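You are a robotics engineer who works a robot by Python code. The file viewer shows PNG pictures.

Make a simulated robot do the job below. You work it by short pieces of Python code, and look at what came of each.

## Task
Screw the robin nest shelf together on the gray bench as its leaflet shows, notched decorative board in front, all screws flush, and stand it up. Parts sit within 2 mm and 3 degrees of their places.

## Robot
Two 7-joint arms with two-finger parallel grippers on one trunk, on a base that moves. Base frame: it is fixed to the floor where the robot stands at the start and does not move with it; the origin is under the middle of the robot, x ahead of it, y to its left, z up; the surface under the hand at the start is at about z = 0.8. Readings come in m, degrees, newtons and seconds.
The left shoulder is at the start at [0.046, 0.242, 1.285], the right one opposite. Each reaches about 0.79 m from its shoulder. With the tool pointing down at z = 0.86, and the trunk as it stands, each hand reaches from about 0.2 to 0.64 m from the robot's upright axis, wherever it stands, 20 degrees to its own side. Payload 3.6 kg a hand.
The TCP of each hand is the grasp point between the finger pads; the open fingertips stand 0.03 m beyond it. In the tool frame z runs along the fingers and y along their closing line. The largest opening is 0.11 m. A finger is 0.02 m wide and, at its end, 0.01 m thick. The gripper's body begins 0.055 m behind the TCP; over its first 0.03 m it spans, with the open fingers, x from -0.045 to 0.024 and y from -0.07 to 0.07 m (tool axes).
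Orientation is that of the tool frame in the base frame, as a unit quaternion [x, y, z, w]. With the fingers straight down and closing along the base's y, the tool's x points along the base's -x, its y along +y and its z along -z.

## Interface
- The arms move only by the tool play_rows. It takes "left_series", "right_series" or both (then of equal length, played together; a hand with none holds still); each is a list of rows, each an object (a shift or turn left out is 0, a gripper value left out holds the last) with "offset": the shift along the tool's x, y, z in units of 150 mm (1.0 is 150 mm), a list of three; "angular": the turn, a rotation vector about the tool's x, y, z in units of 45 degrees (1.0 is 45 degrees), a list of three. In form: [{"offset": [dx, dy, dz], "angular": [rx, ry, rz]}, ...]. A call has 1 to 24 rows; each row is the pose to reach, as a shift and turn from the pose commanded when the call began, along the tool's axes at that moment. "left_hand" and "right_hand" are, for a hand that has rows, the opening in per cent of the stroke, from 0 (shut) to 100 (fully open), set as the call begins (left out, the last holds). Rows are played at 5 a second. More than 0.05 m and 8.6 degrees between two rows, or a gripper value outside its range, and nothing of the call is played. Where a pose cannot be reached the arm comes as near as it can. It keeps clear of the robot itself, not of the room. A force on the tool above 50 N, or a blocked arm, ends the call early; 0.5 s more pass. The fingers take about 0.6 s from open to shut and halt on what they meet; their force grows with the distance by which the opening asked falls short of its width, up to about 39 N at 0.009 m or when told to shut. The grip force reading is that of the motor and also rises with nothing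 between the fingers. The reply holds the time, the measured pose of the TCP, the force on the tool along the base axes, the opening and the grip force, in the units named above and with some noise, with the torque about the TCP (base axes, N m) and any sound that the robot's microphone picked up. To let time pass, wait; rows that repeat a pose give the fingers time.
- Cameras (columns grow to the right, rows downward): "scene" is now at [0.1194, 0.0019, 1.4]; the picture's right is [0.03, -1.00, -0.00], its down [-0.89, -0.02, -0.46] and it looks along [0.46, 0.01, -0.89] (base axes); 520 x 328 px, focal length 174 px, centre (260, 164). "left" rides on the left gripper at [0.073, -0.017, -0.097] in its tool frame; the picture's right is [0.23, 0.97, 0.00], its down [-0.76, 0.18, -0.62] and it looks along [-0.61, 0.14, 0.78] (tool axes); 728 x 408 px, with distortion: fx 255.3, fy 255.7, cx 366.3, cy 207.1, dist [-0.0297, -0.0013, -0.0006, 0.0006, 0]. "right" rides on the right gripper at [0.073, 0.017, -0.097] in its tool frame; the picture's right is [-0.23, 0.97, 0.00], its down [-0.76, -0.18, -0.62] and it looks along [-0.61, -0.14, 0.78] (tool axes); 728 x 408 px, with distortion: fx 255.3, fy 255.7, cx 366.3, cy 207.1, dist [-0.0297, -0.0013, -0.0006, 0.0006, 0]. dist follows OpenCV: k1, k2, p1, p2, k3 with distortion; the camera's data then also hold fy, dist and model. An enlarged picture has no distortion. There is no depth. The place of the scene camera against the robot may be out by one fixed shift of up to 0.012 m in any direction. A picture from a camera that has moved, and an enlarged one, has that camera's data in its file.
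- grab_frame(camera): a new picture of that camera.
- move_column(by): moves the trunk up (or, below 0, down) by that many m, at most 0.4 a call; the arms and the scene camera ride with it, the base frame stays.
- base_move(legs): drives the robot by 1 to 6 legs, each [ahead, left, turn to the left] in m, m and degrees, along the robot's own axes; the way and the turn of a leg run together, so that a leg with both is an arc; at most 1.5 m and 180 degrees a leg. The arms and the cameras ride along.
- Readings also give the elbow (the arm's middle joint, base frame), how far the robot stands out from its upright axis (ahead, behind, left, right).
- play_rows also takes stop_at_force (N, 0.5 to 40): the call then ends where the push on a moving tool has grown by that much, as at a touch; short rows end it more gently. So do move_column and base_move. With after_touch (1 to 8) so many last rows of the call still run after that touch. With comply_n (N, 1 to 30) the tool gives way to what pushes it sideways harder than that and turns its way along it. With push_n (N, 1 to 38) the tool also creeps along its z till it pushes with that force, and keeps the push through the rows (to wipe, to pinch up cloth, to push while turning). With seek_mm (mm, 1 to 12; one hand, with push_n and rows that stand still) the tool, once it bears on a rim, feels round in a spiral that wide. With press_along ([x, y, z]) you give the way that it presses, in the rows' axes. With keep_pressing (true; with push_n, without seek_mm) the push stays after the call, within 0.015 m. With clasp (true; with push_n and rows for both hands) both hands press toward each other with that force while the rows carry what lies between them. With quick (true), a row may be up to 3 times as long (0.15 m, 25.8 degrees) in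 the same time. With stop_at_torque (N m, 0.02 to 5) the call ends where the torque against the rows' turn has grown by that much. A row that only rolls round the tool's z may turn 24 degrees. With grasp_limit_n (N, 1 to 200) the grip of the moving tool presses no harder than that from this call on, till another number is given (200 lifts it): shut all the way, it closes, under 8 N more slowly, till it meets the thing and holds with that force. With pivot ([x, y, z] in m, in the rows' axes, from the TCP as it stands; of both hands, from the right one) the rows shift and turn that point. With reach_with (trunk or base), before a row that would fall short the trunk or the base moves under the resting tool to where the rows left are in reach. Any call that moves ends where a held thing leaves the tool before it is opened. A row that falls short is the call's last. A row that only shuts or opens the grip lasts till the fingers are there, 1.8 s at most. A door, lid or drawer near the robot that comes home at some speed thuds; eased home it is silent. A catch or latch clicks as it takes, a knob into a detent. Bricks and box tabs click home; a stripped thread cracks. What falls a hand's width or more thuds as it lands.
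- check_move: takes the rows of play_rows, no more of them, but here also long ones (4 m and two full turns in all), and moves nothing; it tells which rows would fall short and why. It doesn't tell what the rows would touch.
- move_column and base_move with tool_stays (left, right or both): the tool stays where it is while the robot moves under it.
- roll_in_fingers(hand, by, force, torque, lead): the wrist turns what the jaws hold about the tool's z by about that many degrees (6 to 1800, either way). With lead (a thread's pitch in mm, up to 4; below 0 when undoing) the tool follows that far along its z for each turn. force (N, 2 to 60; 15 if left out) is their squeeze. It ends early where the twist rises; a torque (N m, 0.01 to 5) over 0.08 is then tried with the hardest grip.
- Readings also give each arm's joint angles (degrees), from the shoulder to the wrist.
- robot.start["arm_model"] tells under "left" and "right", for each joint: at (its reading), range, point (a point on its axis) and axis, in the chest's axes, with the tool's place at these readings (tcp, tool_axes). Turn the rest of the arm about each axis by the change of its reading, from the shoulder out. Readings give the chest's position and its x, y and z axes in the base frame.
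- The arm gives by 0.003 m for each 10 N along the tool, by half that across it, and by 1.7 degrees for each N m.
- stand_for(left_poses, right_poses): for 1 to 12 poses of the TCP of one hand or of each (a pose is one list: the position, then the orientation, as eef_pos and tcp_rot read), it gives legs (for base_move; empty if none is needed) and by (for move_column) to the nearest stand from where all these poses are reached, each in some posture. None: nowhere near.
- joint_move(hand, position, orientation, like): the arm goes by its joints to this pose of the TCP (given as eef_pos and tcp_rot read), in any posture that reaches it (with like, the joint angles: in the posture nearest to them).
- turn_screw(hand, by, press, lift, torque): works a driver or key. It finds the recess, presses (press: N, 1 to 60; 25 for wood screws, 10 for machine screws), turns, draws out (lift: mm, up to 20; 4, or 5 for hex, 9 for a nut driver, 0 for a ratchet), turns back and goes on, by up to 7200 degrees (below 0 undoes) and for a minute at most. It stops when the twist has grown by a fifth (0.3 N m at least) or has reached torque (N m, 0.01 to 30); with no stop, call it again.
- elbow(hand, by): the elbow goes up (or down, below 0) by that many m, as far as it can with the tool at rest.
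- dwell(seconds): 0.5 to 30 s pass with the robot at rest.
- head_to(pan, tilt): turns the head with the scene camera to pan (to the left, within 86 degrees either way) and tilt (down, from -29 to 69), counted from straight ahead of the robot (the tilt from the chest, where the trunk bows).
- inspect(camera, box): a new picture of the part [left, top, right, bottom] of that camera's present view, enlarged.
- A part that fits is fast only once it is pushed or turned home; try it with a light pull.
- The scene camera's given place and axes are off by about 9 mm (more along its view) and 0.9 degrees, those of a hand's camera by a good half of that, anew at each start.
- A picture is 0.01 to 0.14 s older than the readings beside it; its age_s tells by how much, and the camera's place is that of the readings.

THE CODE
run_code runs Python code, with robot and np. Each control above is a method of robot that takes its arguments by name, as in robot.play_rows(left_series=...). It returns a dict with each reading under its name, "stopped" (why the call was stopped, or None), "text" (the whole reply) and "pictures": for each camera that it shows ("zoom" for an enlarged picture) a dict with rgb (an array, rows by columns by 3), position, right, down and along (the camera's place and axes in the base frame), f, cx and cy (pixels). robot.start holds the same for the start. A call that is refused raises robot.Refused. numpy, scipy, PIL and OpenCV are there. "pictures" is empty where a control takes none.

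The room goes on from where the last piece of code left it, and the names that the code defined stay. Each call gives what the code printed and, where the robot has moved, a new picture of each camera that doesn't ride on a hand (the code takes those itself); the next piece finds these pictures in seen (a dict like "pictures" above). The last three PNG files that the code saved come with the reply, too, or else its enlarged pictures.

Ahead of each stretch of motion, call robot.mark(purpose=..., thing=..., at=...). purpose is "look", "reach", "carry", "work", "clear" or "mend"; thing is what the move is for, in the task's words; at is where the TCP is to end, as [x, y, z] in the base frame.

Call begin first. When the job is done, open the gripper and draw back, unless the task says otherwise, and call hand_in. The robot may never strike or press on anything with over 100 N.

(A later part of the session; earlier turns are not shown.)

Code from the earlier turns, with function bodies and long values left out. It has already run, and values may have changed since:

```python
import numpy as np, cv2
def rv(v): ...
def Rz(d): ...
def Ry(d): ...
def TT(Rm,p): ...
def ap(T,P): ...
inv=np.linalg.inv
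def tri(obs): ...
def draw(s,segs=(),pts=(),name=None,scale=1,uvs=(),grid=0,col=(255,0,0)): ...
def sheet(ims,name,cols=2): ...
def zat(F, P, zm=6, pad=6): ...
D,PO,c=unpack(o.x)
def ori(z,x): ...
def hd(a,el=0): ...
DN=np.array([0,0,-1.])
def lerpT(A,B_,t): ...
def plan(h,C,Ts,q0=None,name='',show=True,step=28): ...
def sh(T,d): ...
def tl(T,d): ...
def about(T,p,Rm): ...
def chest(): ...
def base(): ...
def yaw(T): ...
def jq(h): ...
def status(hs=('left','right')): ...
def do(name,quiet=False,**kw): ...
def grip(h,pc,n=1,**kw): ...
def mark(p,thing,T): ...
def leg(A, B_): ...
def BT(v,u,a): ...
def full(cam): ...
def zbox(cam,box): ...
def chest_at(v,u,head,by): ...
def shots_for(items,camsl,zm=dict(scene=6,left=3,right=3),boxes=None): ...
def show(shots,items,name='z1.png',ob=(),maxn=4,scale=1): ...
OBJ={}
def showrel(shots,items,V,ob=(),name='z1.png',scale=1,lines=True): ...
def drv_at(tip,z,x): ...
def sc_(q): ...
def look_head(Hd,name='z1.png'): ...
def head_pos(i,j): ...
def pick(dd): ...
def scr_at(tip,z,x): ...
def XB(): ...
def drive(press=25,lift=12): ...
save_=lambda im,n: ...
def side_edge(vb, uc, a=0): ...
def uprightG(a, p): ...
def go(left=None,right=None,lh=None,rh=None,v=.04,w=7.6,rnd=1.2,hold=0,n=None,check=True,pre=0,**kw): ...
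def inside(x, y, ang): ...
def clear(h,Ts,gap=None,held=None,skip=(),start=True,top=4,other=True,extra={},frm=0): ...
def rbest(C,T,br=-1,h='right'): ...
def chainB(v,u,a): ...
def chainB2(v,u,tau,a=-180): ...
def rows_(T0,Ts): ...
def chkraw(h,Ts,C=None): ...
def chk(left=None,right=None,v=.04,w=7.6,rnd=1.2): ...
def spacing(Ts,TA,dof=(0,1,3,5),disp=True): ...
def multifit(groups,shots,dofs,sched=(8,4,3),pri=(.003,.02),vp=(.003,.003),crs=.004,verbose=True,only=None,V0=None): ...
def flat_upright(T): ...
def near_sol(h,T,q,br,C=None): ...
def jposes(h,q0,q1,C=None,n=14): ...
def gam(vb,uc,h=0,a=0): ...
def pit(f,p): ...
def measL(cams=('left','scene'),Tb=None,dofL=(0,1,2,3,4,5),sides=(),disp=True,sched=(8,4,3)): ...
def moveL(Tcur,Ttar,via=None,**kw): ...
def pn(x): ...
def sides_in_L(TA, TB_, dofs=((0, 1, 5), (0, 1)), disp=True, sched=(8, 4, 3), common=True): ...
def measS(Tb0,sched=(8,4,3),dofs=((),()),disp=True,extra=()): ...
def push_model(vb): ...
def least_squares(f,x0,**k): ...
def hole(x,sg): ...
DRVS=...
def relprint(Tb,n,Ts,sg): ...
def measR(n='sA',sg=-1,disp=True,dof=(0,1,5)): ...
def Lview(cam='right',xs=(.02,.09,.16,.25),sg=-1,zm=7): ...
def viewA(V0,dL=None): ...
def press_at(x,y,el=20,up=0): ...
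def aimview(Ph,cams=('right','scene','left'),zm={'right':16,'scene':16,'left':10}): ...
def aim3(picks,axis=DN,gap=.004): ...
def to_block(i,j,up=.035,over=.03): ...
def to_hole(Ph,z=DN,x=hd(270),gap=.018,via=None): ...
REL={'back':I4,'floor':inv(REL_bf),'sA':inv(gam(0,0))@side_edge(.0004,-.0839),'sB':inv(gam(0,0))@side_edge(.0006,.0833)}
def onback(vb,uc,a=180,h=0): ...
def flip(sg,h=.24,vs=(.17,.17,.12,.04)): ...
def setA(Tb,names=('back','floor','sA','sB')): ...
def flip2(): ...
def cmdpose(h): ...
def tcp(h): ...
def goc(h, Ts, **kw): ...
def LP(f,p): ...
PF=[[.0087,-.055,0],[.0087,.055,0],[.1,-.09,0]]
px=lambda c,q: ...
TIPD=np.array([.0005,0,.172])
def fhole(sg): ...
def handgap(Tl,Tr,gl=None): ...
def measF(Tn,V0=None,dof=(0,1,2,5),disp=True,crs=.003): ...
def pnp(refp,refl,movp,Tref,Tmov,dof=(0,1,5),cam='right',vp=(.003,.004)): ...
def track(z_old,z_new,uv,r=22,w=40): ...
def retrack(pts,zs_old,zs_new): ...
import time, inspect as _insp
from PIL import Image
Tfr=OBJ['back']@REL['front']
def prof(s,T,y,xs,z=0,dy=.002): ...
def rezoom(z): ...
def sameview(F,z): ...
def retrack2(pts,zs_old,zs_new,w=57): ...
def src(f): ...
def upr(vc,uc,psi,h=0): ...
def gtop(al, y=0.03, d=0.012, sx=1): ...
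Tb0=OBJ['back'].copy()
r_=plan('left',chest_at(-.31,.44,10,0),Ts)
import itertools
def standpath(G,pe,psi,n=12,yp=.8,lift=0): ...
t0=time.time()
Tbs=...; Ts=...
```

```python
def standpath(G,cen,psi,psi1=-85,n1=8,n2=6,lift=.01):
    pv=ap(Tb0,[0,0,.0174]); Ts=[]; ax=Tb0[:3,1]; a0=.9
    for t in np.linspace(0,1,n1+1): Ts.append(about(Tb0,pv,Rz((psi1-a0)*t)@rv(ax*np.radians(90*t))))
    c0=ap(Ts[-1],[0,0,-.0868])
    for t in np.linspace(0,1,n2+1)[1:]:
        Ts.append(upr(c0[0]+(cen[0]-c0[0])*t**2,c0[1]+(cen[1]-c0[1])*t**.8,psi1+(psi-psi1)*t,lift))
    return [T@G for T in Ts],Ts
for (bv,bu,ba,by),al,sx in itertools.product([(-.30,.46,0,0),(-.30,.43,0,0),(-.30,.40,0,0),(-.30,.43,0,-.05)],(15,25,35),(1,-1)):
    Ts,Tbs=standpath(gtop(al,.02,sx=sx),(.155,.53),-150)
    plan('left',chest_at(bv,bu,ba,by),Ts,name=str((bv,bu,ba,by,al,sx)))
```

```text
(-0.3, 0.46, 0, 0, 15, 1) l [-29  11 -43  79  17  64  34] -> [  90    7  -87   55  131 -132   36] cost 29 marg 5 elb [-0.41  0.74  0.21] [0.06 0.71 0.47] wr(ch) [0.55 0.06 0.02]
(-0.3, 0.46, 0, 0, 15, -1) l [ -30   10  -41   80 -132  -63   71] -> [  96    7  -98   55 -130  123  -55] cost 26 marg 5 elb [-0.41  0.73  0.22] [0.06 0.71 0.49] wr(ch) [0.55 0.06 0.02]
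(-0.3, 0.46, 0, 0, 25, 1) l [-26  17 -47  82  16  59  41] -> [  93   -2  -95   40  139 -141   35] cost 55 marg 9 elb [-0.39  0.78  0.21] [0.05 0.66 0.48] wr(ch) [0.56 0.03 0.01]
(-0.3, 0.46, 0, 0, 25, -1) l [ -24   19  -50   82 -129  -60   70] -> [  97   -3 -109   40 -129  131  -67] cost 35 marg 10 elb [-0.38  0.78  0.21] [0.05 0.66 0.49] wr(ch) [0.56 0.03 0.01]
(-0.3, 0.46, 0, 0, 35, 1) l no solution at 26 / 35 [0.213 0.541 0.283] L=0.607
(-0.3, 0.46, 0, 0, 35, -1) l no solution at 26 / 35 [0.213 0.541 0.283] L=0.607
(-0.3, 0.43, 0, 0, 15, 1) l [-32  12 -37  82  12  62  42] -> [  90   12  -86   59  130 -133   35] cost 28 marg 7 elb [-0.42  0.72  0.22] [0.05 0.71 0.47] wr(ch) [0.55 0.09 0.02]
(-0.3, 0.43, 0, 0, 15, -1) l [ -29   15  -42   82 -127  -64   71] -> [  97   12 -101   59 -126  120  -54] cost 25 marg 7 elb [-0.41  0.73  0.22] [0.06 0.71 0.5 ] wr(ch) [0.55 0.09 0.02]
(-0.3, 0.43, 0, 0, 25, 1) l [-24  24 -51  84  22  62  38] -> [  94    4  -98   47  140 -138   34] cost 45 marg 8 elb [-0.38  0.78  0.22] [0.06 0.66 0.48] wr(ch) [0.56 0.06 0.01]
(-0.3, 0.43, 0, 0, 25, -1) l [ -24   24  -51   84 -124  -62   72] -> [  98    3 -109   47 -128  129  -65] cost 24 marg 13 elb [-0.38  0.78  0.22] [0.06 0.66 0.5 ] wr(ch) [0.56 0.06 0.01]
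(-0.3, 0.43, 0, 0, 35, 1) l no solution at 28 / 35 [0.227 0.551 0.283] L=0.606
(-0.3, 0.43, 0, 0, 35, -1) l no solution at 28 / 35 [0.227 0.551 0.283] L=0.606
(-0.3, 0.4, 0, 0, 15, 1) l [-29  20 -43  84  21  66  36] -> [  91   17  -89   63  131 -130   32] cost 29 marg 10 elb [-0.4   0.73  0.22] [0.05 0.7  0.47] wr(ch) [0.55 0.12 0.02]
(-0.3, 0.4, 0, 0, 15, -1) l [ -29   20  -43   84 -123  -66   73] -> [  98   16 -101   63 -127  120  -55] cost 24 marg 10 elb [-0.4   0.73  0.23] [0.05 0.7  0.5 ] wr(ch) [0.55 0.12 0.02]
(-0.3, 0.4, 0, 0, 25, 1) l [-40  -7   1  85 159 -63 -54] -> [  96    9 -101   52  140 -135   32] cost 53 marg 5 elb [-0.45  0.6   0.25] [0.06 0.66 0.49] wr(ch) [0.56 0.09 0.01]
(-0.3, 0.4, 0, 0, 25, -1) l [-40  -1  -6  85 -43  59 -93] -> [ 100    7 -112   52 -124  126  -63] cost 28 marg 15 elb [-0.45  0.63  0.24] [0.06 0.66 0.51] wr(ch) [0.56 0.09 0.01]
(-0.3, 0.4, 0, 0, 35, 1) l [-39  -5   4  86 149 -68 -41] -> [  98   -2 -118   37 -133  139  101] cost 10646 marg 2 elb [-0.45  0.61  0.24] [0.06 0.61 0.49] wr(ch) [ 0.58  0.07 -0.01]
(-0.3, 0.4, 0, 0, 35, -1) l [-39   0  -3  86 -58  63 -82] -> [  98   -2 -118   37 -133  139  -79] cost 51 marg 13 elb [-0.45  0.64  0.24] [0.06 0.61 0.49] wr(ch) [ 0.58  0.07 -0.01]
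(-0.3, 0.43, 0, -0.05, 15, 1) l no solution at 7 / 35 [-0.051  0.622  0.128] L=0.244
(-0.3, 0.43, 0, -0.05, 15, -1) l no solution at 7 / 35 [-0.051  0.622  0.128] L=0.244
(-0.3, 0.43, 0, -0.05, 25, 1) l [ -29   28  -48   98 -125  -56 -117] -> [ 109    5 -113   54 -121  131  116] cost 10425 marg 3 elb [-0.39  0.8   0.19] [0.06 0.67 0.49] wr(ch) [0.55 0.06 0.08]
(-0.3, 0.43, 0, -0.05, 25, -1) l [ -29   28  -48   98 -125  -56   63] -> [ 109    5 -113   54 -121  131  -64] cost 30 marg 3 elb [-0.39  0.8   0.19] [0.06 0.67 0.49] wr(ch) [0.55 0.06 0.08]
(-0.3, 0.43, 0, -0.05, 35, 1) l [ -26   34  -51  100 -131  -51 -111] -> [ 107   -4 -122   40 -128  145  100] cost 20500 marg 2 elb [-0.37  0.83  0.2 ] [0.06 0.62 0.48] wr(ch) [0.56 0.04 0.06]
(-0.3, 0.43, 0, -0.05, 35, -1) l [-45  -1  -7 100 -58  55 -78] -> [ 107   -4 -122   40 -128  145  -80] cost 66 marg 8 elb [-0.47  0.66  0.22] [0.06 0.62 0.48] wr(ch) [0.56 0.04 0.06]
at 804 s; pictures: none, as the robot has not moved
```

```python
GT=gtop(25,.02,d=.022,sx=-1); Tg=Tb0@GT; print(Tg.round(3))
BA2=(-.30,.43,0); Cn=chest_at(*BA2,0)
bnow=base(); print(bnow)
dB=np.array([BA2[0]+.303,BA2[1]-.5245,0])
Tl0=tcp('left')
w1=tl(Tl0,[0,0,-.05])
w2=TT(ori(hd(-35,-55),hd(60)),[.03,.76,.22])       # before the base moves
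w2b=sh(w2,dB)
w3=TT(ori(hd(-30,-15),hd(62)),[-.09,.69,.07])
w4=sh(Tg,[-.035,.095,0]); w5=sh(Tg,[-.012,.04,0])
print(w2.round(2))
Ts,Tbs=standpath(GT,(.155,.53),-150)
a=plan('left',chest(),[Tl0,w1,w2],q0=jq('left'),name='out'); print(type(a), np.shape(a) if not isinstance(a,tuple) else [np.shape(x) for x in a])
```

```text
[[ 0.408  0.     0.913 -0.104]
 [ 0.913 -0.    -0.408  0.522]
 [ 0.     1.    -0.     0.009]
 [ 0.     0.     0.     1.   ]]
[[ 1.      0.0034  0.     -0.303 ]
 [-0.0034  1.      0.      0.5244]
 [ 0.      0.      1.     -0.7979]
 [ 0.      0.      0.      1.    ]]
[[ 0.52  0.71  0.47  0.03]
 [ 0.85 -0.41 -0.33  0.76]
 [-0.04  0.57 -0.82  0.22]
 [ 0.    0.    0.    1.  ]]
out l no solution at 10 / 12 [0.04  0.734 0.226] L=0.246
<class 'NoneType'> ()
at 804 s; pictures: none, as the robot has not moved
```

```python
w2=TT(ori(hd(-60,-70),[-.1,1,-.3]),[.13,.80,.235]); w2b=sh(w2,dB)
w2c=TT(ori(hd(-40,-45),hd(65)),[.07,.73,.13])
w3=TT(ori(hd(-30,-15),hd(63)),[-.05,.70,.05])
print(w2.round(2))
a=plan('left',chest(),[Tl0,w1,w2],q0=jq('left'),name='out'); print(type(a), np.shape(a) if not isinstance(a,tuple) else [np.shape(x) for x in a])
```

```text
[[-0.09  0.98  0.17  0.13]
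 [ 0.95  0.14 -0.3   0.8 ]
 [-0.31  0.13 -0.94  0.24]
 [ 0.    0.    0.    1.  ]]
out          l [ 84  22 -94 100 104 -75  10] -> [ 81  68 -90 114 106 -72 -19] cost 1 marg 28 elb [0.04 0.85 0.44] [-0.12  1.04  0.47] wr(ch) [ 0.38  0.34 -0.06]
<class 'numpy.ndarray'> (13, 7)
at 804 s; pictures: none, as the robot has not moved
```

```python
a2=plan('left',Cn,[w2b,w2c,w3,w4,w5,Tg],q0=a[-1],name='in')
if a2 is not None:
    print(a2[::3].round(0))
    a3=plan('left',Cn,Ts,q0=a2[-1],name='stand')
    if a3 is not None: print(a3[::3].round(0))
Hd=head_pos(1,3); Tp=drv_at(Hd+[0,0,.024],DN,hd(270)); print(Hd)
print('block',rbest(Cn,Tp))
for x in (270,250,290,305):
    print(x,'hole',rbest(Cn,scr_at(fhole(-1)+[0,0,.03],DN,hd(x))),rbest(Cn,drv_at(fhole(-1),DN,hd(x))))
```

```text
in           l [ 82  68 -89 114 107 -74 -17] -> [ -32   14  -31   84   -2   53 -121] cost 25 marg 20 elb [-0.11  0.95  0.46] [-0.42  0.73  0.23] wr(ch) [ 0.03  0.17 -0.48]
[[  82.   68.  -89.  114.  107.  -74.  -17.]
 [  48.   77.  -69.  123.   79.  -52.  -38.]
 [   0.   76.  -35.  121.   57.  -24.  -67.]
 [ -36.   54.  -11.  117.   11.    1.  -66.]
 [ -41.   36.  -13.  103.   -0.   33.  -90.]
 [ -39.   27.  -24.   91.   -1.   55. -112.]
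 [ -34.   19.  -31.   85.    0.   57. -121.]]
stand        l [ -32   14  -31   84   -2   53 -121] -> [  96    3 -107   46 -132  130  -65] cost 39 marg 14 elb [-0.42  0.73  0.23] [0.06 0.66 0.49] wr(ch) [ 0.56  0.06 -0.  ]
[[ -32.   14.  -31.   84.   -2.   53. -121.]
 [ -44.   17.  -13.  110.  -42.   29.  -61.]
 [ -43.   30.   -4.  125.  -93.   30.    7.]
 [ -30.   40.    3.  130. -114.   55.   34.]
 [  -4.   48.   -5.  125. -118.   79.   40.]
 [  26.   46.  -23.  113. -124.  103.   36.]
 [  65.   35.  -58.   89. -126.  120.   26.]
 [  86.   12.  -85.   62. -125.  130.   10.]
 [  93.    9.  -98.   53. -120.  131.  -15.]
 [  96.    5. -106.   44. -121.  132.  -37.]
 [  96.    2. -106.   42. -128.  133.  -55.]
 [  96.    3. -107.   46. -132.  130.  -65.]]
[0.3131 0.1611 0.0429]
block [92, 25, -101, 48, 126, -96, -39] m38
270 hole [110, -18, -82, 49, 145, -128, 24] m5 [103, -15, -86, 56, 137, -118, 22] m8
250 hole [110, -18, -82, 48, 145, -128, 44] m5 [103, -15, -86, 56, 137, -118, 42] m8
290 hole [110, -18, -82, 49, 145, -128, 4] m5 [103, -15, -86, 56, 137, -118, 2] m8
305 hole [110, -18, -82, 49, 145, -128, -11] m5 [103, -15, -86, 56, 137, -118, -13] m8
at 804 s; pictures: none, as the robot has not moved
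```

```python
for b_ in [(-.30,.43,0),(-.295,.445,0),(-.295,.44,4),(-.29,.43,3),(-.29,.45,0)]:
    C_=chest_at(*b_,0); dB_=np.array([b_[0]+.303,b_[1]-.5244,0])
    print(b_,'hole',rbest(C_,scr_at(fhole(-1)+[0,0,.03],DN,hd(280))))
    a2=plan('left',C_,[sh(w2,dB_),w2c,w3,w4,w5,Tg],q0=a[-1],name='in')
    a3=plan('left',C_,Ts,q0=a2[-1],name='stand') if a2 is not None else None
    print('  ',chkraw('left',[sh(w1,dB_),sh(w2,dB_),w2c,w3,w4,w5,Tg]+Ts[1:],C_)[:300])
    print('  ',chkraw('right',[scr_at(fhole(-1)+[0,0,.03],DN,hd(280)),drv_at(fhole(-1),DN,hd(280))],C_)[:300])
```

```text
(-0.3, 0.43, 0) hole [110, -18, -82, 49, 145, -128, 14] m5
in           l [ 82  68 -89 114 107 -74 -17] -> [ -32   14  -31   84   -2   53 -121] cost 25 marg 20 elb [-0.11  0.95  0.46] [-0.42  0.73  0.23] wr(ch) [ 0.03  0.17 -0.48]
stand        l [ -32   14  -31   84   -2   53 -121] -> [  96    3 -107   46 -132  130  -65] cost 39 marg 14 elb [-0.42  0.73  0.23] [0.06 0.66 0.49] wr(ch) [ 0.56  0.06 -0.  ]
   every row is in reach
   right hand would fall short: row 1, 2 (row 1: the arm would meet the other arm; short by 0.13 m and 17.0 degrees; the last pose is in reach with the trunk moved by -0.1 m; with reach_with the robot looks for a place from which the rows are in reach)
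(-0.295, 0.445, 0) hole [109, -14, -81, 56, 145, -128, 17] m9
in           l [ 82  68 -89 114 107 -74 -17] -> [ -27   19  -44   83   15   57 -136] cost 24 marg 19 elb [-0.11  0.97  0.46] [-0.39  0.77  0.22] wr(ch) [ 0.03  0.16 -0.48]
stand        l [ -27   19  -44   83   15   57 -136] -> [  92    2  -95   46  138 -139 -143] cost 43 marg 11 elb [-0.39  0.77  0.22] [0.06 0.67 0.47] wr(ch) [ 0.56  0.05 -0.  ]
   every row is in reach
   right hand would fall short: row 1, 2 (row 1: the arm would meet the other arm; short by 0.116 m and 16.0 degrees; the last pose is in reach with the trunk moved by -0.1 m; with reach_with the robot looks for a place from which the rows are in reach)
(-0.295, 0.44, 4) hole [110, -8, -83, 61, 146, -126, 20] m15
in           l [ 78  61 -83 110 108 -78 -17] -> [ -26   19  -43   84   11   54 -131] cost 23 marg 22 elb [-0.12  0.96  0.44] [-0.41  0.76  0.22] wr(ch) [ 0.04  0.16 -0.48]
stand        l [ -26   19  -43   84   11   54 -131] -> [  90   -6  -92   35  133 -140 -150] cost 66 marg 11 elb [-0.41  0.76  0.22] [0.04 0.64 0.47] wr(ch) [ 0.56  0.01 -0.  ]
   every row is in reach
   right hand would fall short: row 1, 2 (row 1: the arm would meet the other arm; short by 0.093 m and 16.0 degrees; the last pose is in reach with the trunk moved by -0.1 m; with reach_with the robot looks for a place from which the rows are in reach)
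(-0.29, 0.43, 3) hole [109, -12, -82, 58, 146, -127, 20] m11
in           l [ 83  63 -89 111 108 -75 -18] -> [ -27   20  -42   84   10   55 -130] cost 22 marg 21 elb [-0.11  0.95  0.45] [-0.4   0.75  0.22] wr(ch) [ 0.03  0.17 -0.48]
stand        l [ -29   18  -39   84    6   54 -128] -> [  96   -1 -107   44 -132  130  -66] cost 48 marg 14 elb [-0.41  0.75  0.22] [0.05 0.66 0.49] wr(ch) [ 0.56  0.03 -0.  ]
   every row is in reach
   right hand would fall short: row 1, 2 (row 1: the arm would meet the other arm; short by 0.109 m and 17.0 degrees; the last pose is in reach with the trunk moved by -0.1 m; with reach_with the robot looks for a place from which the rows are in reach)
(-0.29, 0.45, 0) hole [110, -12, -82, 59, 146, -127, 18] m11
in           l [ 82  68 -89 114 107 -74 -17] -> [ -27   18  -45   83   15   58 -138] cost 26 marg 18 elb [-0.1   0.97  0.46] [-0.38  0.77  0.22] wr(ch) [ 0.02  0.15 -0.48]
stand        l [ -27   18  -45   83   15   58 -138] -> [  92    2  -95   48  139 -139 -142] cost 43 marg 11 elb [-0.38  0.77  0.22] [0.07 0.68 0.47] wr(ch) [ 0.55  0.04 -0.  ]
   every row is in reach
   right hand would fall short: row 1, 2 (row 1: the arm would meet the other arm; short by 0.117 m and 15.0 degrees; the last pose is in reach with the trunk moved by -0.1 m; with reach_with the robot looks for a place from which the rows are in reach)
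at 804 s; pictures: scene
```

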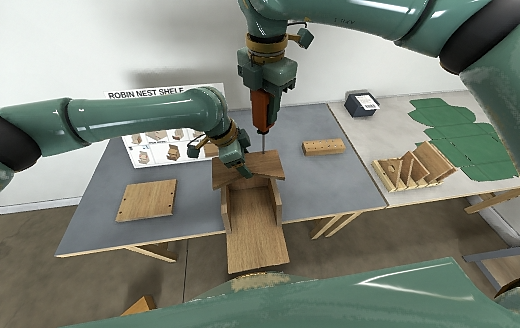

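```python
BA2=(-.298,.44,3); Bn=BT(*BA2); Cn=chest_at(*BA2,0)
print(Bn.round(3))
Mb=base()@inv(Bn); print(Mb.round(3))
Hd=head_pos(1,3)+[.001,-.001,0]; Tp=drv_at(Hd+[0,0,.024],DN,hd(270))
Tr0=tcp('right'); Tl0=tcp('left')
pre=Mb@sh(Tp,[0,0,.07]); r1=tl(Tr0,[0,0,-.035]); r2=lerpT(r1,pre,.55); r2[2,3]=r1[2,3]-.005
w1=tl(Tl0,[0,0,-.05]); wm=lerpT(w1,w2,.5); wm[2,3]=w1[2,3]+.005
print(clear('right',[r1,r2,pre],held={'drv':DRVS['drv'],'bit':DRVS['bit'][:15]},top=3,frm=.12))
print(clear('left',[w1,wm,w2],gap=.088,frm=.2))
print(chk([w1,wm,w2],[r1,r2,pre]))
print(leg(base(),Bn))
```

```text
[[ 0.999 -0.052  0.    -0.298]
 [ 0.052  0.999  0.     0.44 ]
 [ 0.     0.     1.    -0.798]
 [ 0.     0.     0.     1.   ]]
[[ 0.998  0.056  0.    -0.03 ]
 [-0.056  0.998  0.     0.068]
 [ 0.     0.     1.     0.   ]
 [ 0.     0.     0.     1.   ]]
clear r ['bit-front 29@0.13', 'drv-left5 34@0.13', 'drv-left0 36@0.13']
0.02864364515451054
clear l ['fing-front 30@0.21', 'body-right6 40@0.21', 'body-right2 43@0.21', 'fing-floor 49@0.21']
0.030230783389302573
every row is in reach
[0.0029, -0.0845, 3.2]
at 804 s; pictures: scene
```

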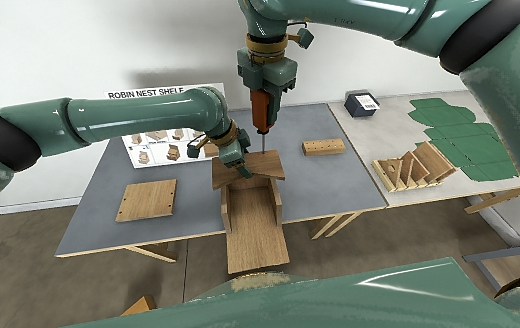

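```python
mark('clear','notched front board',w2)
go(left=[w1,wm,w2],right=[r1,r2,pre],lh=82,pre=2,v=.04); status()
mark('reach','back board',Tg)
r=do('base_move',legs=[leg(base(),Bn)]); status(); print(base().round(4))
Fs=full('scene'); Fl=full('left')
s=zat(Fs,np.r_[ap(Tfr,[[0,.1,0],[0,-.1,0],[.1,.1,0],[.1,-.1,0]]),ap(Tb0,[[.18,.09,0],[.18,-.09,0]])],zm=6)
sheet([draw(s,scale=1.24),Fl.rgb],'z1.png')
```

```text
l p [0.132  0.7997 0.2347] z [ 0.17  -0.295 -0.94 ] x [-0.09   0.946 -0.313] F [-0.6  0.2 -0.2] M [-0.02 -0.02  0.01] gap 0.0907 0.1 q [ 80  68 -89 113 106 -73 -18]
r p [0.2919 0.2108 0.3099] z [ 0.002  0.003 -1.   ] x [-0.053 -0.999 -0.003] F [ 0.2 -0.2 -3.3] M [-0.02  0.02 -0.01] gap 0.0421 38.6 q [  93   34  -87   57  124 -112  -28]
l p [0.1207 0.7388 0.2349] z [ 0.186 -0.284 -0.941] x [-0.142  0.94  -0.312] F [ 0.6 -0.4 -0.1] M [ 0.01  0.01 -0.01] gap 0.0907 0.0 q [ 80  68 -89 113 106 -73 -18]
r p [0.313  0.1578 0.3094] z [ 0.001  0.002 -1.   ] x [ 0.002 -1.    -0.002] F [-0.3 -1.  -3.4] M [-0.01  0.03  0.  ] gap 0.0421 39.1 q [  93   34  -87   57  124 -112  -28]
[[ 0.9985 -0.0541  0.     -0.2968]
 [ 0.0541  0.9985  0.      0.4395]
 [ 0.      0.      1.     -0.7979]
 [ 0.      0.      0.      1.    ]]
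at 809 s; pictures: scene, z1.png
```

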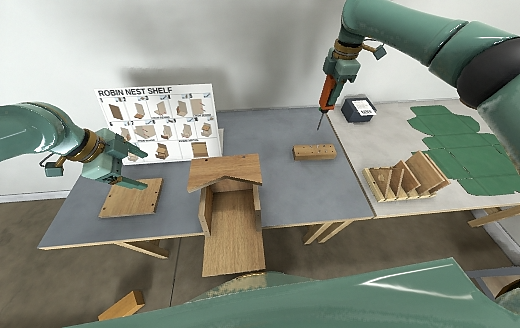

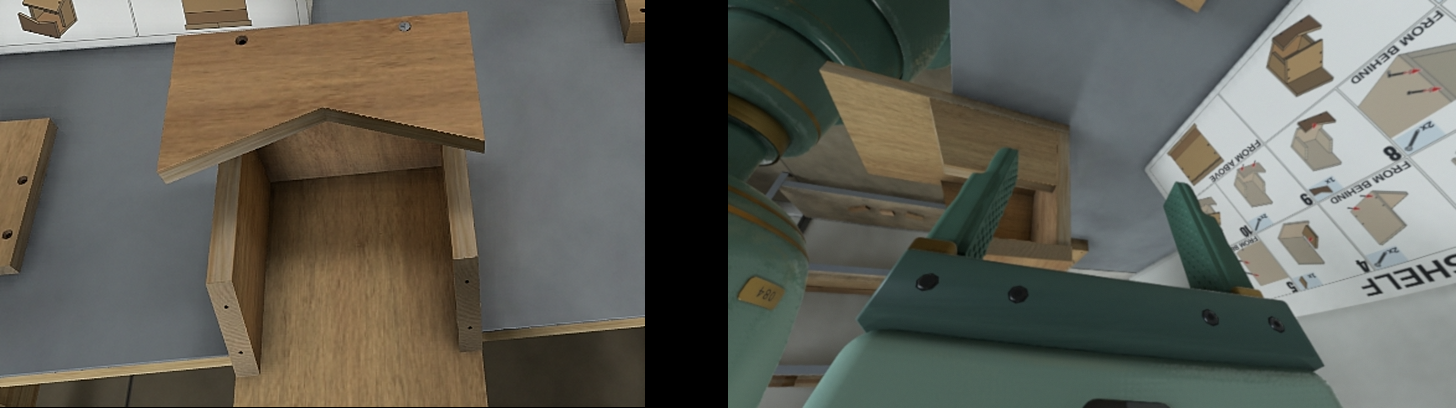

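```python
Fs=full('scene'); Fl=full('left')
sA=zat(Fs,[ap(Tb0,[.16,-.084,-.048])],zm=14); sB=zat(Fs,[ap(Tb0,[.16,.084,-.048])],zm=14)
sL=zat(Fs,[fhole(-1)],zm=14); sR=zat(Fs,[fhole(1)],zm=14)
sheet([draw(x,scale=1.4) for x in (sB,sA,sL,sR)],'z1.png')
lf=zbox('scene',[160,115,215,165]); 
lf2=zbox('left',[440,90,620,260])
Image.fromarray(lf.rgb).resize((lf.rgb.shape[1]*2,lf.rgb.shape[0]*2),Image.BICUBIC).save('z2.png')
Image.fromarray(np.rot90(lf2.rgb,2).copy()).resize((lf2.rgb.shape[1]*2,lf2.rgb.shape[0]*2),Image.BICUBIC).save('z3.png')
```

```text
at 809 s; pictures: z1.png, z2.png, z3.png
```

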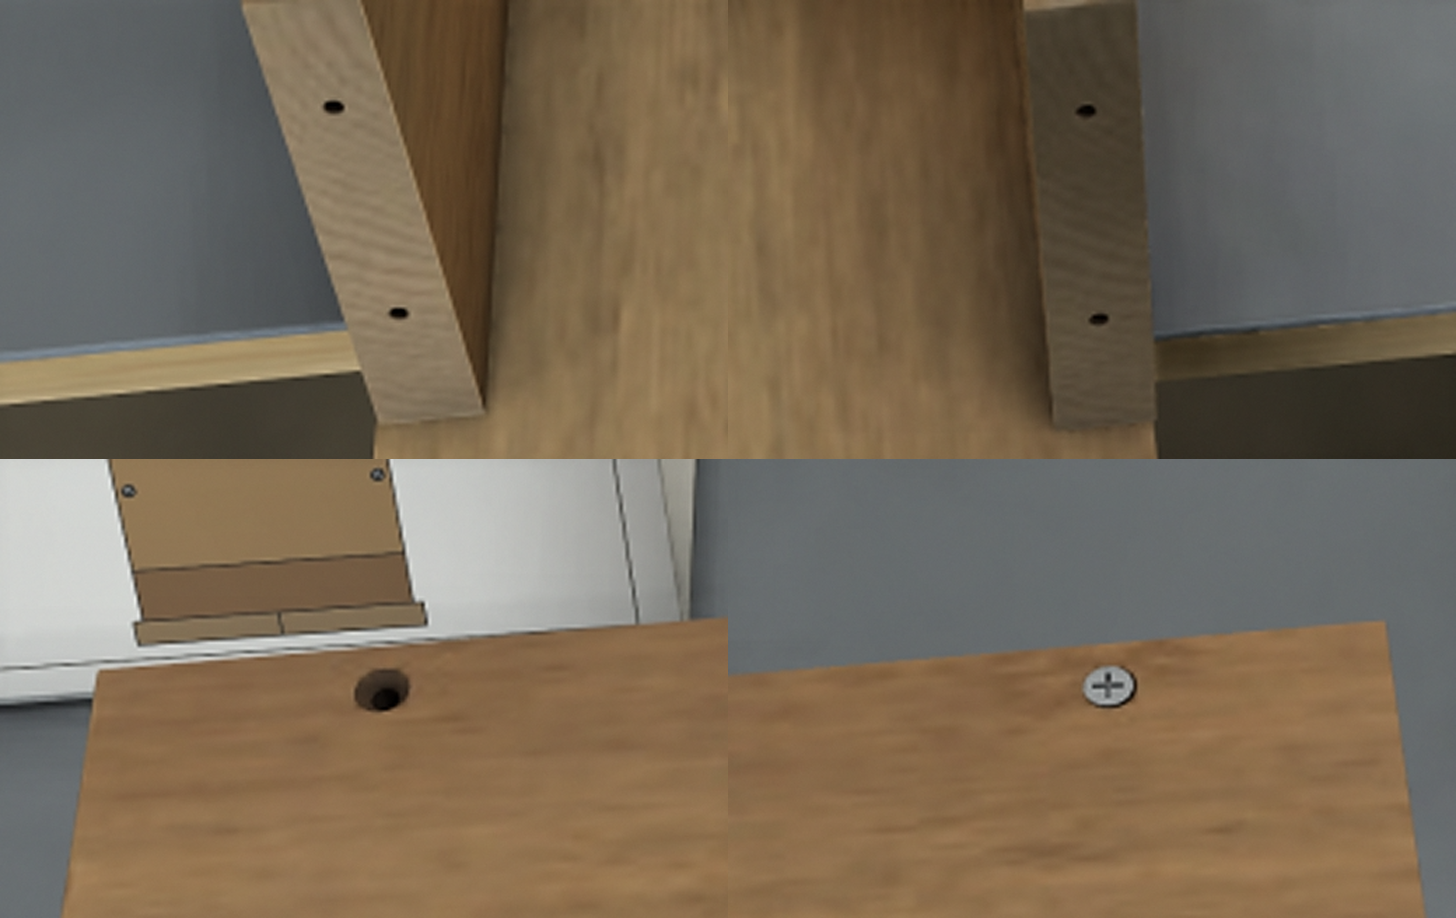

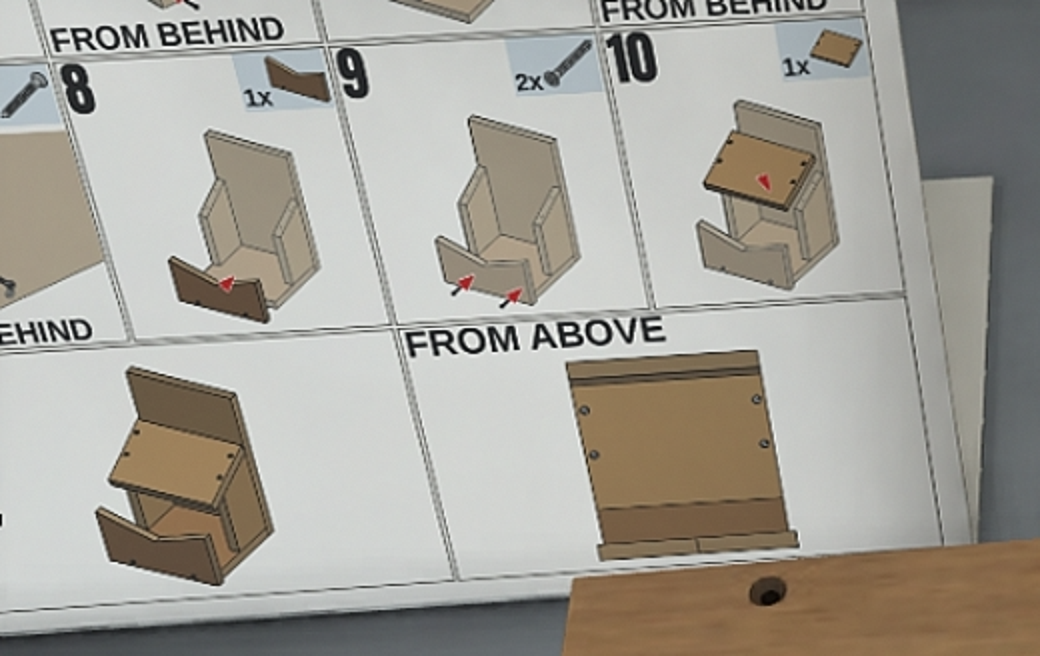

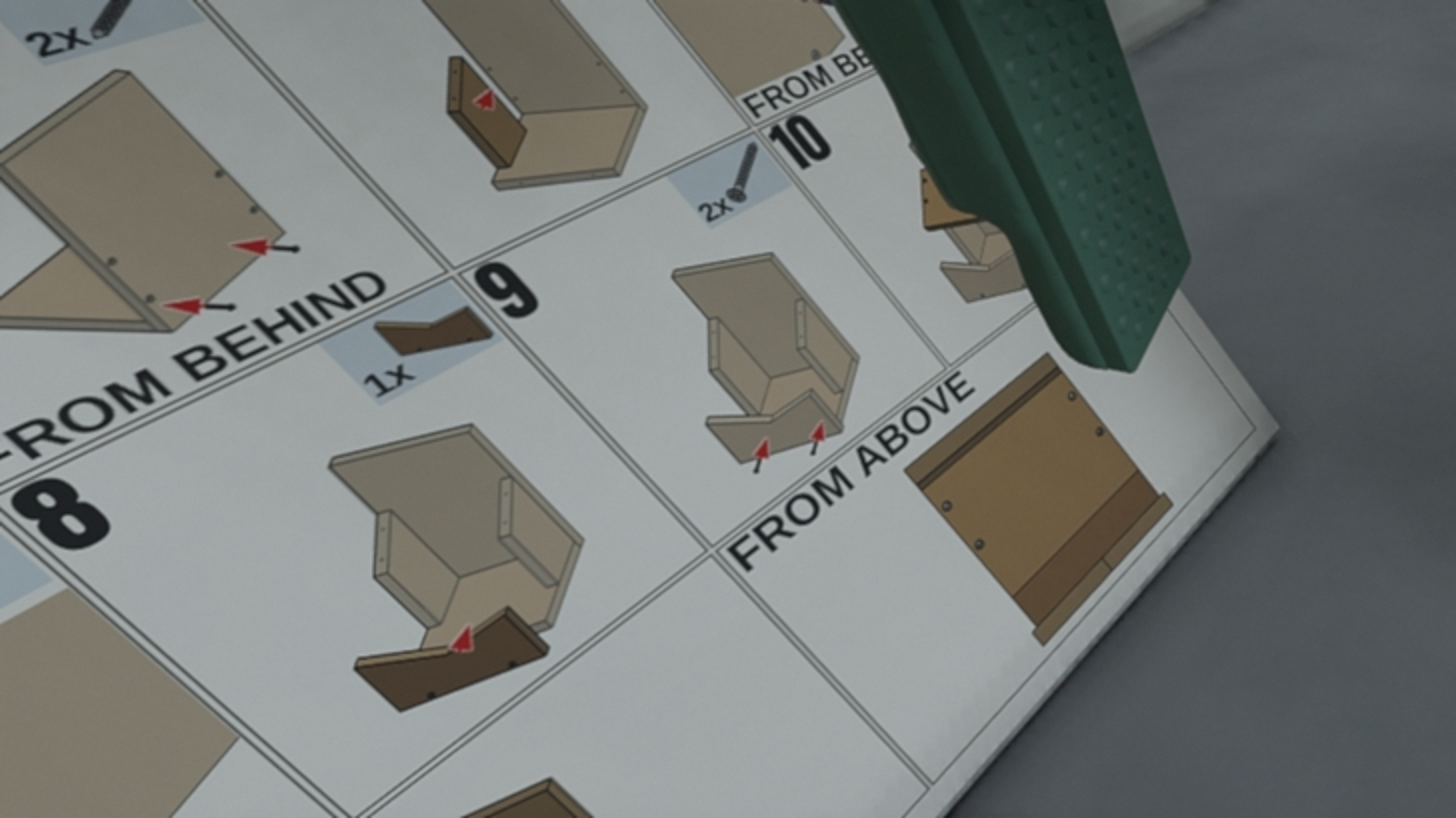

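```python
slope=np.degrees(np.arctan2(D['sH']-D['sh'],D['sD'])); print('slope',slope)
xs_=np.array([-np.sin(np.radians(slope)),0,-np.cos(np.radians(slope))]); zs_=np.array([np.cos(np.radians(slope)),0,-np.sin(np.radians(slope))])
REL['roof']=TT(np.c_[xs_,np.cross(zs_,xs_),zs_],[.0177+D['sH'],0,0]); print(REL['roof'].round(4))
def onplane(s,uv,T,z=0):
    f=lambda p:s.proj(ap(T,[p[0],p[1],z]))-np.array(uv,float)
    return least_squares(f,[0.05,0],x_scale=.01).x
Trf=Tb0@REL['roof']
for s,off,pts in ((sA,728,[(1027,12),(1137,3),(1087,111),(1099,319),(1053,427),(1155,420)]),(sB,0,[(243,3),(333,107),(399,313),(380,423),(484,414)])):
    print([(onplane(s,((p[0]-off)/1.4,p[1]/1.4),Trf)*1e3).round(1).tolist() for p in pts])
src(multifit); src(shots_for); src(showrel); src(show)
```

```text
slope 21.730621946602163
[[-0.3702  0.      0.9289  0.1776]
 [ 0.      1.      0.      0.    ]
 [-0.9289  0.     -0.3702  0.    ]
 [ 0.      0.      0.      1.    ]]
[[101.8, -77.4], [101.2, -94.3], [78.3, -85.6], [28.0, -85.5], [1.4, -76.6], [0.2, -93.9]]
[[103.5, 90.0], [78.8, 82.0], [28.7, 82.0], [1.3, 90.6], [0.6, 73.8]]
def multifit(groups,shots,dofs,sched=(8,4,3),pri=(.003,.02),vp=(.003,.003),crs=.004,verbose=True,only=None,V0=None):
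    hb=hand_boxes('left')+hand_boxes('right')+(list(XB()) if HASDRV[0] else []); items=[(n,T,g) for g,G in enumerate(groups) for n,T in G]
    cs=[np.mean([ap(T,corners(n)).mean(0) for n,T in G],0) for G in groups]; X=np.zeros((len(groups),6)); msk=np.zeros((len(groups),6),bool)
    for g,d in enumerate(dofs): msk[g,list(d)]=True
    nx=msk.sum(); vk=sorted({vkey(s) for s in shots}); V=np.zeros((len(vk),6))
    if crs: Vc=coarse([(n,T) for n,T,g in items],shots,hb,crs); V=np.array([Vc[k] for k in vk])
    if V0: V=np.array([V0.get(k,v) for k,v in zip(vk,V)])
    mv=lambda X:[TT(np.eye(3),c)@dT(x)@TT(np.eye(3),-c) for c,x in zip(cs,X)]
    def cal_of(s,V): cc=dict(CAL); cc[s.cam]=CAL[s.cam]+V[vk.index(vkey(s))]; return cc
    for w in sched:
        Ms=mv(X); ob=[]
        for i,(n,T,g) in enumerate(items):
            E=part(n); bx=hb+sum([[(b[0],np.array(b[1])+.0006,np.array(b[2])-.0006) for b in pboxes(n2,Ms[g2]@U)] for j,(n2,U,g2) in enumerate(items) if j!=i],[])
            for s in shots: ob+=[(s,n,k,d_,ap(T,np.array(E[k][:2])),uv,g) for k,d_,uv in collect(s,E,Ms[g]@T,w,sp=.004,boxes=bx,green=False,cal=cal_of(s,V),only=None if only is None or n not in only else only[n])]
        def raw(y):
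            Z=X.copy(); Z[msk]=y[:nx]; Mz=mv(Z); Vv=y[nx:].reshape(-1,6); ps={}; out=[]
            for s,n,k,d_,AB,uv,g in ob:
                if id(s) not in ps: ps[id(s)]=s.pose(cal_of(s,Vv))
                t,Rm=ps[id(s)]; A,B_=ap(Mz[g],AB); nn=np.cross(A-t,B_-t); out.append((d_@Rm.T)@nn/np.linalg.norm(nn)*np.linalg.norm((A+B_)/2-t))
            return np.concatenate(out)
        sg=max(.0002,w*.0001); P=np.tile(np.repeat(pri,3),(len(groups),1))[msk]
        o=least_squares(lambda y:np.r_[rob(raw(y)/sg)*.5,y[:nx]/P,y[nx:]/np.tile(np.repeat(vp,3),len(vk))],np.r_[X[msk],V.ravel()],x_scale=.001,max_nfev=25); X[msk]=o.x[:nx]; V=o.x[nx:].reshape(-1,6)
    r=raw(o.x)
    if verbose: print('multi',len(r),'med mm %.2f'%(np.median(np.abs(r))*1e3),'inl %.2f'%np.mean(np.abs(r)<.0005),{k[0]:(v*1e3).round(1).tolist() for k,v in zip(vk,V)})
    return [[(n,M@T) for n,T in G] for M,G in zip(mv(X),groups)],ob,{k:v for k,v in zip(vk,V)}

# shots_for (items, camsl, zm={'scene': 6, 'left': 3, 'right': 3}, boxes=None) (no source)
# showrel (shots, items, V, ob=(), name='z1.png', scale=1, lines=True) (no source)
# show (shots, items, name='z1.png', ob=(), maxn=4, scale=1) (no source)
at 809 s; pictures: none, as the robot has not moved
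```

```python
A=[(n,OBJ[n]) for n in ('back','floor','sA','sB')]
S=shots_for(A+[('front',Tfr)],['scene','left'])
print([(s.cam) for s in S])
G1,ob,V=multifit([A],S,[(0,1,5)],crs=.004)
print('back',G1[0][0][1][:3,3].round(4),yaw(G1[0][0][1]))
G2,ob,V2=multifit([G1[0],[('front',G1[0][0][1]@REL['front'])]],S,[(0,1,5),(0,1,5)],crs=0,V0=V,sched=(4,3))
Tb_=G2[0][0][1]; Tf_=G2[1][0][1]
print('front err',((ap(Tf_,PF)-ap(Tb_@REL['front'],PF))*1e3).round(2), 'back',Tb_[:3,3].round(4),yaw(Tb_))
showrel(S,G2[0]+G2[1],V2)
```

```text
['scene', 'scene', 'scene', 'scene', 'scene', 'scene', 'left', 'left', 'left', 'left']
multi 2161 med mm 0.13 inl 0.83 {'left': [2.4, -0.8, 1.6, -1.2, -1.0, -2.3], 'scene': [-0.9, 2.3, -1.5, 4.4, 1.0, -1.9]}
back [0.1593 0.5053 0.0174] -179.14797483901398
multi 2498 med mm 0.14 inl 0.88 {'left': [2.4, -1.0, 1.7, -1.2, -2.1, -2.1], 'scene': [-0.4, 1.6, -0.6, 2.5, -0.5, -1.9]}
front err [[-0.65 -0.79  0.  ]
 [-0.1  -0.78  0.  ]
 [-0.82 -1.25  0.  ]] back [0.1589 0.5054 0.0174] -179.19139322352711
at 809 s; pictures: none, as the robot has not moved
```

```python
Tb0=Tb_.copy(); setA(Tb0); OBJ['front']=Tf_; REL['front_act']=inv(Tb0)@Tf_
Tg=Tb0@GT; w4=sh(Tg,[-.035,.095,0]); w5=sh(Tg,[-.012,.04,0])
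wpre=sh(Tg,[-.038,.105,0])
print(clear('left',[w2c,w3,wpre],gap=.055)); print(clear('left',[wpre,w5,Tg],gap=.055,start=False))
print(chk([w2c,w3,wpre],[Tp]))
```

```text
clear l ['fing-back 22@1.00', 'fing-bench 22@0.70', 'body-back 67@0.89', 'fing-sB1 73@0.83']
0.021895115900437506
clear l ['body-back 18@1.00', 'fing-back 19@0.20', 'cam-back 36@1.00', 'wrist-back 71@1.00']
0.01770409000523898
every row is in reach
at 809 s; pictures: scene
```

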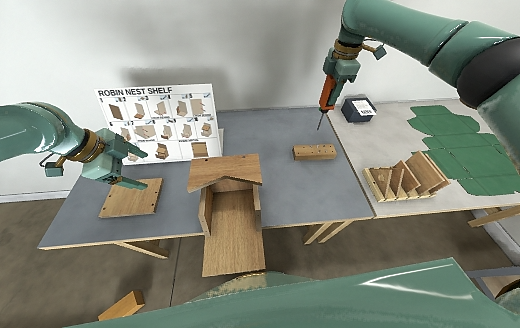

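```python
w2c=TT(ori(hd(-40,-45),hd(65)),[.055,.73,.15]); w3=TT(ori(hd(-30,-15),hd(63)),[-.075,.70,.07])
assert clear('left',[w2c,w3,wpre],gap=.055)>.018
mark('reach','back board',Tg)
go(left=[w2c,w3,wpre],right=[Tp],lh=50,v=.04); status()
Fl=full('left'); Fs=full('scene')
s=zat(Fl,ap(Tb0,[[.285,.092,0],[.285,.092,.0174],[.22,.092,0],[.285,0,0]]),zm=3)
sheet([Fl.rgb,draw(s)],'z2.png')
dd,q=look_head(Hd)
```

```text
clear l ['fing-back 22@1.00', 'fing-bench 51@0.72', 'body-back 75@0.91', 'fing-sB1 87@0.67']
l p [-0.1436  0.6253  0.0097] z [ 0.913 -0.408  0.004] x [ 0.408  0.913 -0.   ] F [-0.1 -0.3  0.3] M [-0.    0.02 -0.04] gap 0.0545 0.0 q [ -19   38  -61   82 -112  -76   82]
r p [0.3135 0.1601 0.2418] z [ 0.001  0.001 -1.   ] x [ 0.002 -1.    -0.001] F [ 0.  -0.2 -3.6] M [ 0.   -0.01 -0.03] gap 0.0421 39.2 q [  85   33  -86   55  116 -103  -33]
head [0.3144 0.1582 0.0426] q 1.00 tip-head mm [-2.3  1.7 27.1]
at 813 s; pictures: scene, z2.png, z1.png
```

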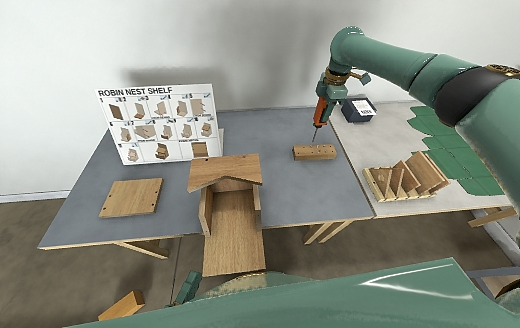

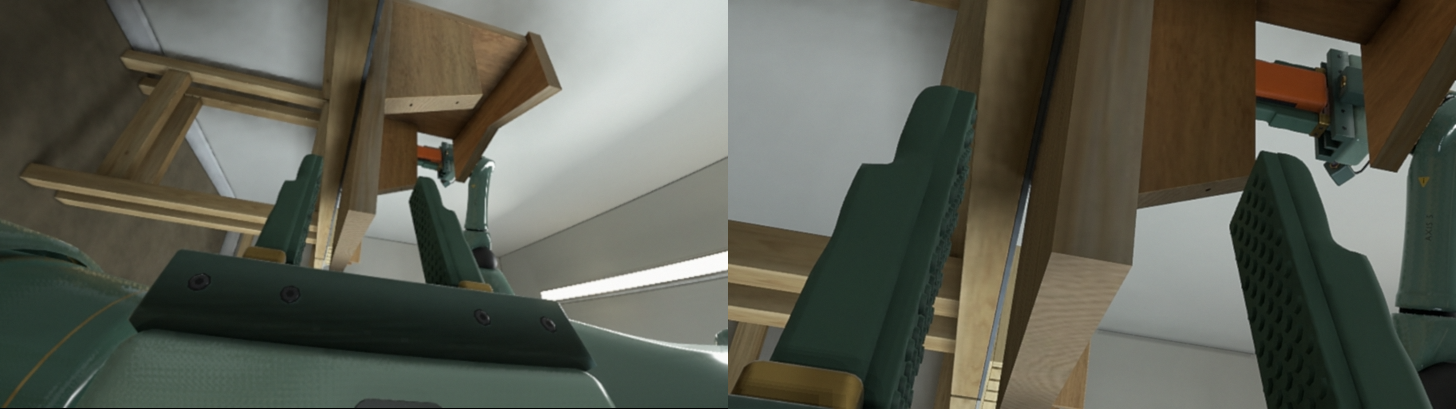

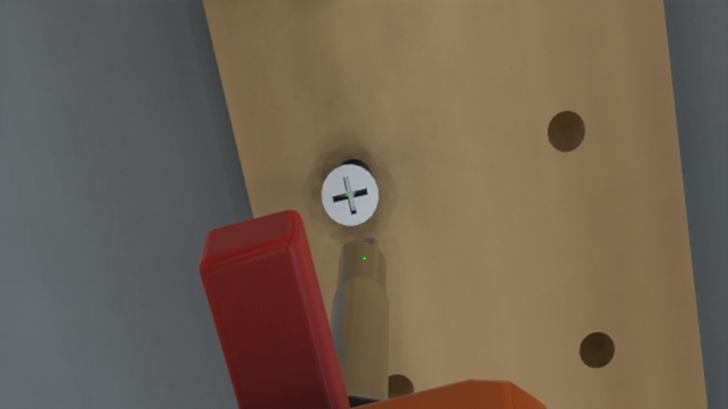

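```python
Fr=full('right'); Fs=full('scene'); Pt=ap(tcp('right'),TIPD)
s=zat(Fr,[(Pt+Hd)/2],zm=16); s2=zat(Fs,[(Pt+Hd)/2],zm=16)
print(s.proj(Pt),s.proj(Hd),s2.proj(Pt)*1.4+[728,0],s2.proj(Hd)*1.4+[728,0], dd)
print((s.proj(ap(tcp('right'),np.array(TIPD)+[.001,0,0]))-s.proj(Pt)).round(1),(s.proj(ap(tcp('right'),np.array(TIPD)+[0,0,.001]))-s.proj(Pt)).round(1))
im=np.clip(s.rgb.astype(float)*1.3,0,255).astype(np.uint8)
sheet([np.pad(im,((0,459-409),(0,0),(0,0))),draw(s2,scale=1.4)],'z1.png')
```

```text
[365.8893 249.3024] [368.9475 158.5521] [1108.8652  179.0636] [1073.2682  269.3113] [-0.0023  0.0017  0.0271]
[ -3.4 -14.3] [ 0.3 -3.8]
at 813 s; pictures: z1.png
```

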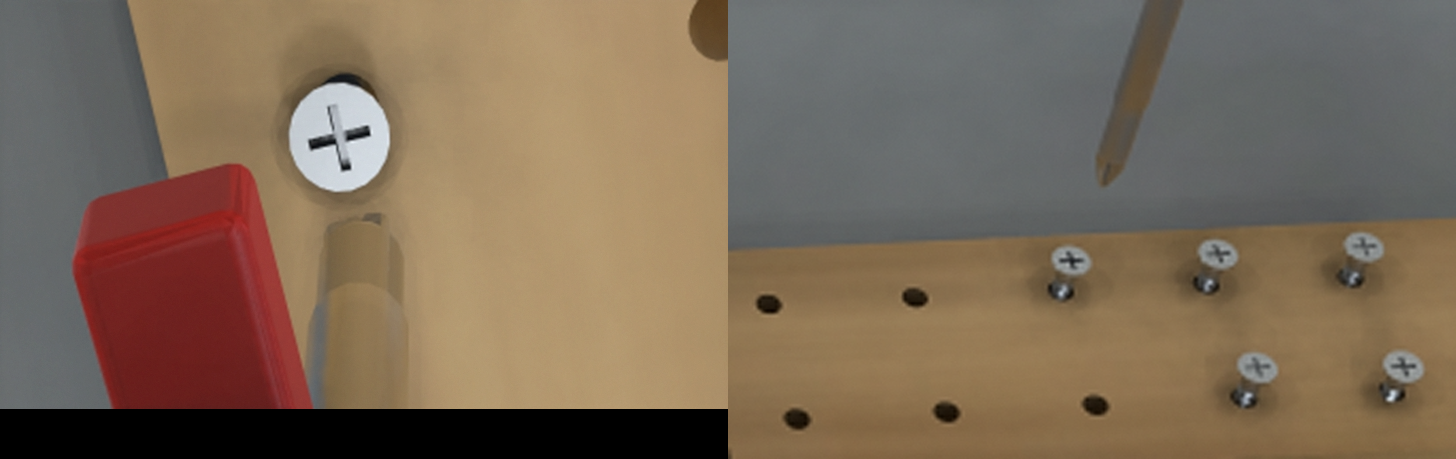

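```python
Ptip,e1=tri([(s,np.array([363,235.])),(s2,np.array([1104-728,186])/1.4)]); Phd,e2=tri([(s,np.array([339,137.])),(s2,np.array([1071-728,260])/1.4)])
print((Ptip-Phd)*1e3,e1,e2,ap(inv(tcp('right')),Ptip))
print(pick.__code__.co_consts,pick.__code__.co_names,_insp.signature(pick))
```

```text
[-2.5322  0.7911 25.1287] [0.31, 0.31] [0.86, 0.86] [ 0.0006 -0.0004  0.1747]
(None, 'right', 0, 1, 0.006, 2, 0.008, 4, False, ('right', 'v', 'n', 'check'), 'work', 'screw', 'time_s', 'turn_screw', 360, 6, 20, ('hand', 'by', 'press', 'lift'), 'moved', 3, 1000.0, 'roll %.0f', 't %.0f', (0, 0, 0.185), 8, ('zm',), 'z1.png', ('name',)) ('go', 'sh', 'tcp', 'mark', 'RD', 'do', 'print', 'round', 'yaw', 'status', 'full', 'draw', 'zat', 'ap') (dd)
at 813 s; pictures: none, as the robot has not moved
```

```python
dd=np.array([-.0025,.0009,.0255])
Fl=full('left'); sl=zat(Fl,ap(Tb0,[[.285,.092,0],[.285,.092,.0174],[.22,.092,0],[.285,0,0]]),zm=3)
Pc=ap(Tb0,[[.2852,.0926,.0174],[.2852,.0926,0]]); print(sl.proj(Pc).round(0))
obs=np.array([[1052-728,253],[1132-728,265.]])
o=least_squares(lambda d:np.r_[(sl.proj(Pc+d)-obs).ravel(),d/.004],np.zeros(3),x_scale=.001); print('corner offset mm',(o.x*1e3).round(1),o.fun.round(1))
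```

```text
[[315. 246.]
 [395. 260.]]
corner offset mm [-1.1  0.   2.1] [ 0.2 -0.8 -0.2  0.8 -0.3  0.   0.5]
at 813 s; pictures: 1905_zoom.png
```

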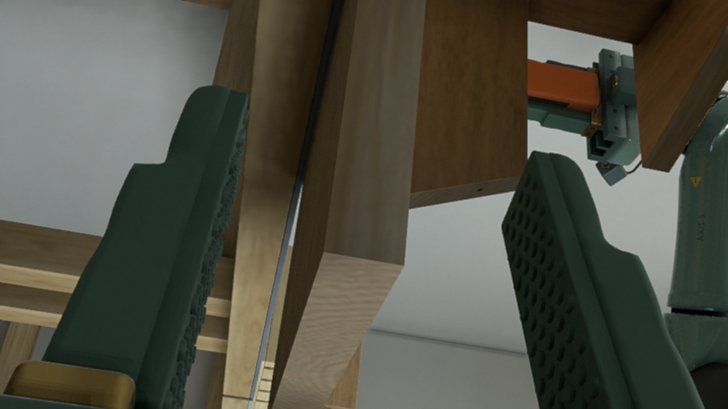

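```python
off=np.array([-.001,0,.0021])
mark('reach','back board',sh(Tg,off))
go(left=[sh(w5,off),sh(Tg,off)],v=.03); status(['left'])
Fl=full('left'); sl=zat(Fl,ap(Tb0,[[.285,.06,0],[.285,.06,.0174],[.285,0,0],[.285,0,0.0174],[.24,.03,0]]),zm=2)
grip('left',0); status(['left'])
Fl2=full('left'); sheet([sl.rgb,Fl2.rgb],'z2.png')
```

```text
l p [-0.105   0.5236  0.0098] z [ 0.912 -0.409  0.001] x [ 0.409  0.912 -0.001] F [ 1.   0.8 -0.3] M [-0.02 -0.   -0.01] gap 0.0545 0.0 q [ -14   26  -64   81 -112  -66   68]
l p [-0.1053  0.5234  0.0102] z [ 0.913 -0.408 -0.   ] x [0.408 0.913 0.   ] F [-1.2  1.9  5.1] M [ 0.02  0.16 -0.01] gap 0.0173 38.8 q [ -14   26  -64   81 -112  -66   68]
at 815 s; pictures: scene, z2.png
```

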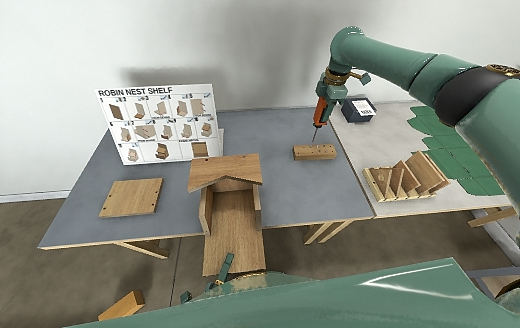

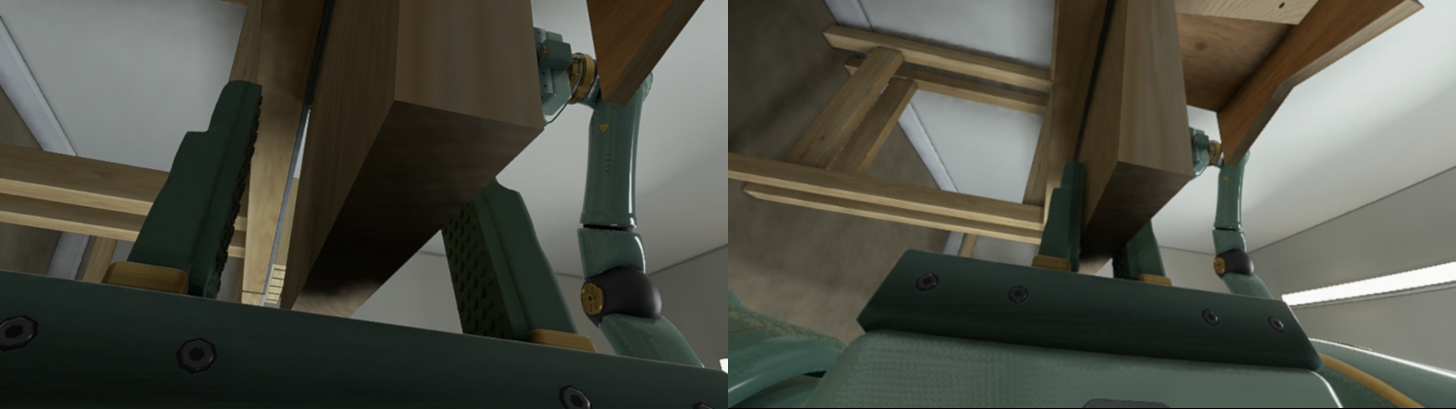

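```python
Gb=inv(tcp('left'))@sh(Tb0,off)
pick(dd)
```

```text
[turn_screw] t=841.6   turned: 0.0
moved [-0.5 -1.  13.2] roll 0 t 25
r p [0.3149 0.1587 0.2336] z [ 0.001  0.009 -1.   ] x [ 0.003 -1.    -0.009] F [-0.2 -0.2 -3.6] M [-0.02 -0.01 -0.01] gap 0.0421 38.9 q [  84   33  -84   53  115 -102  -35]
at 842 s; pictures: scene, z1.png
```

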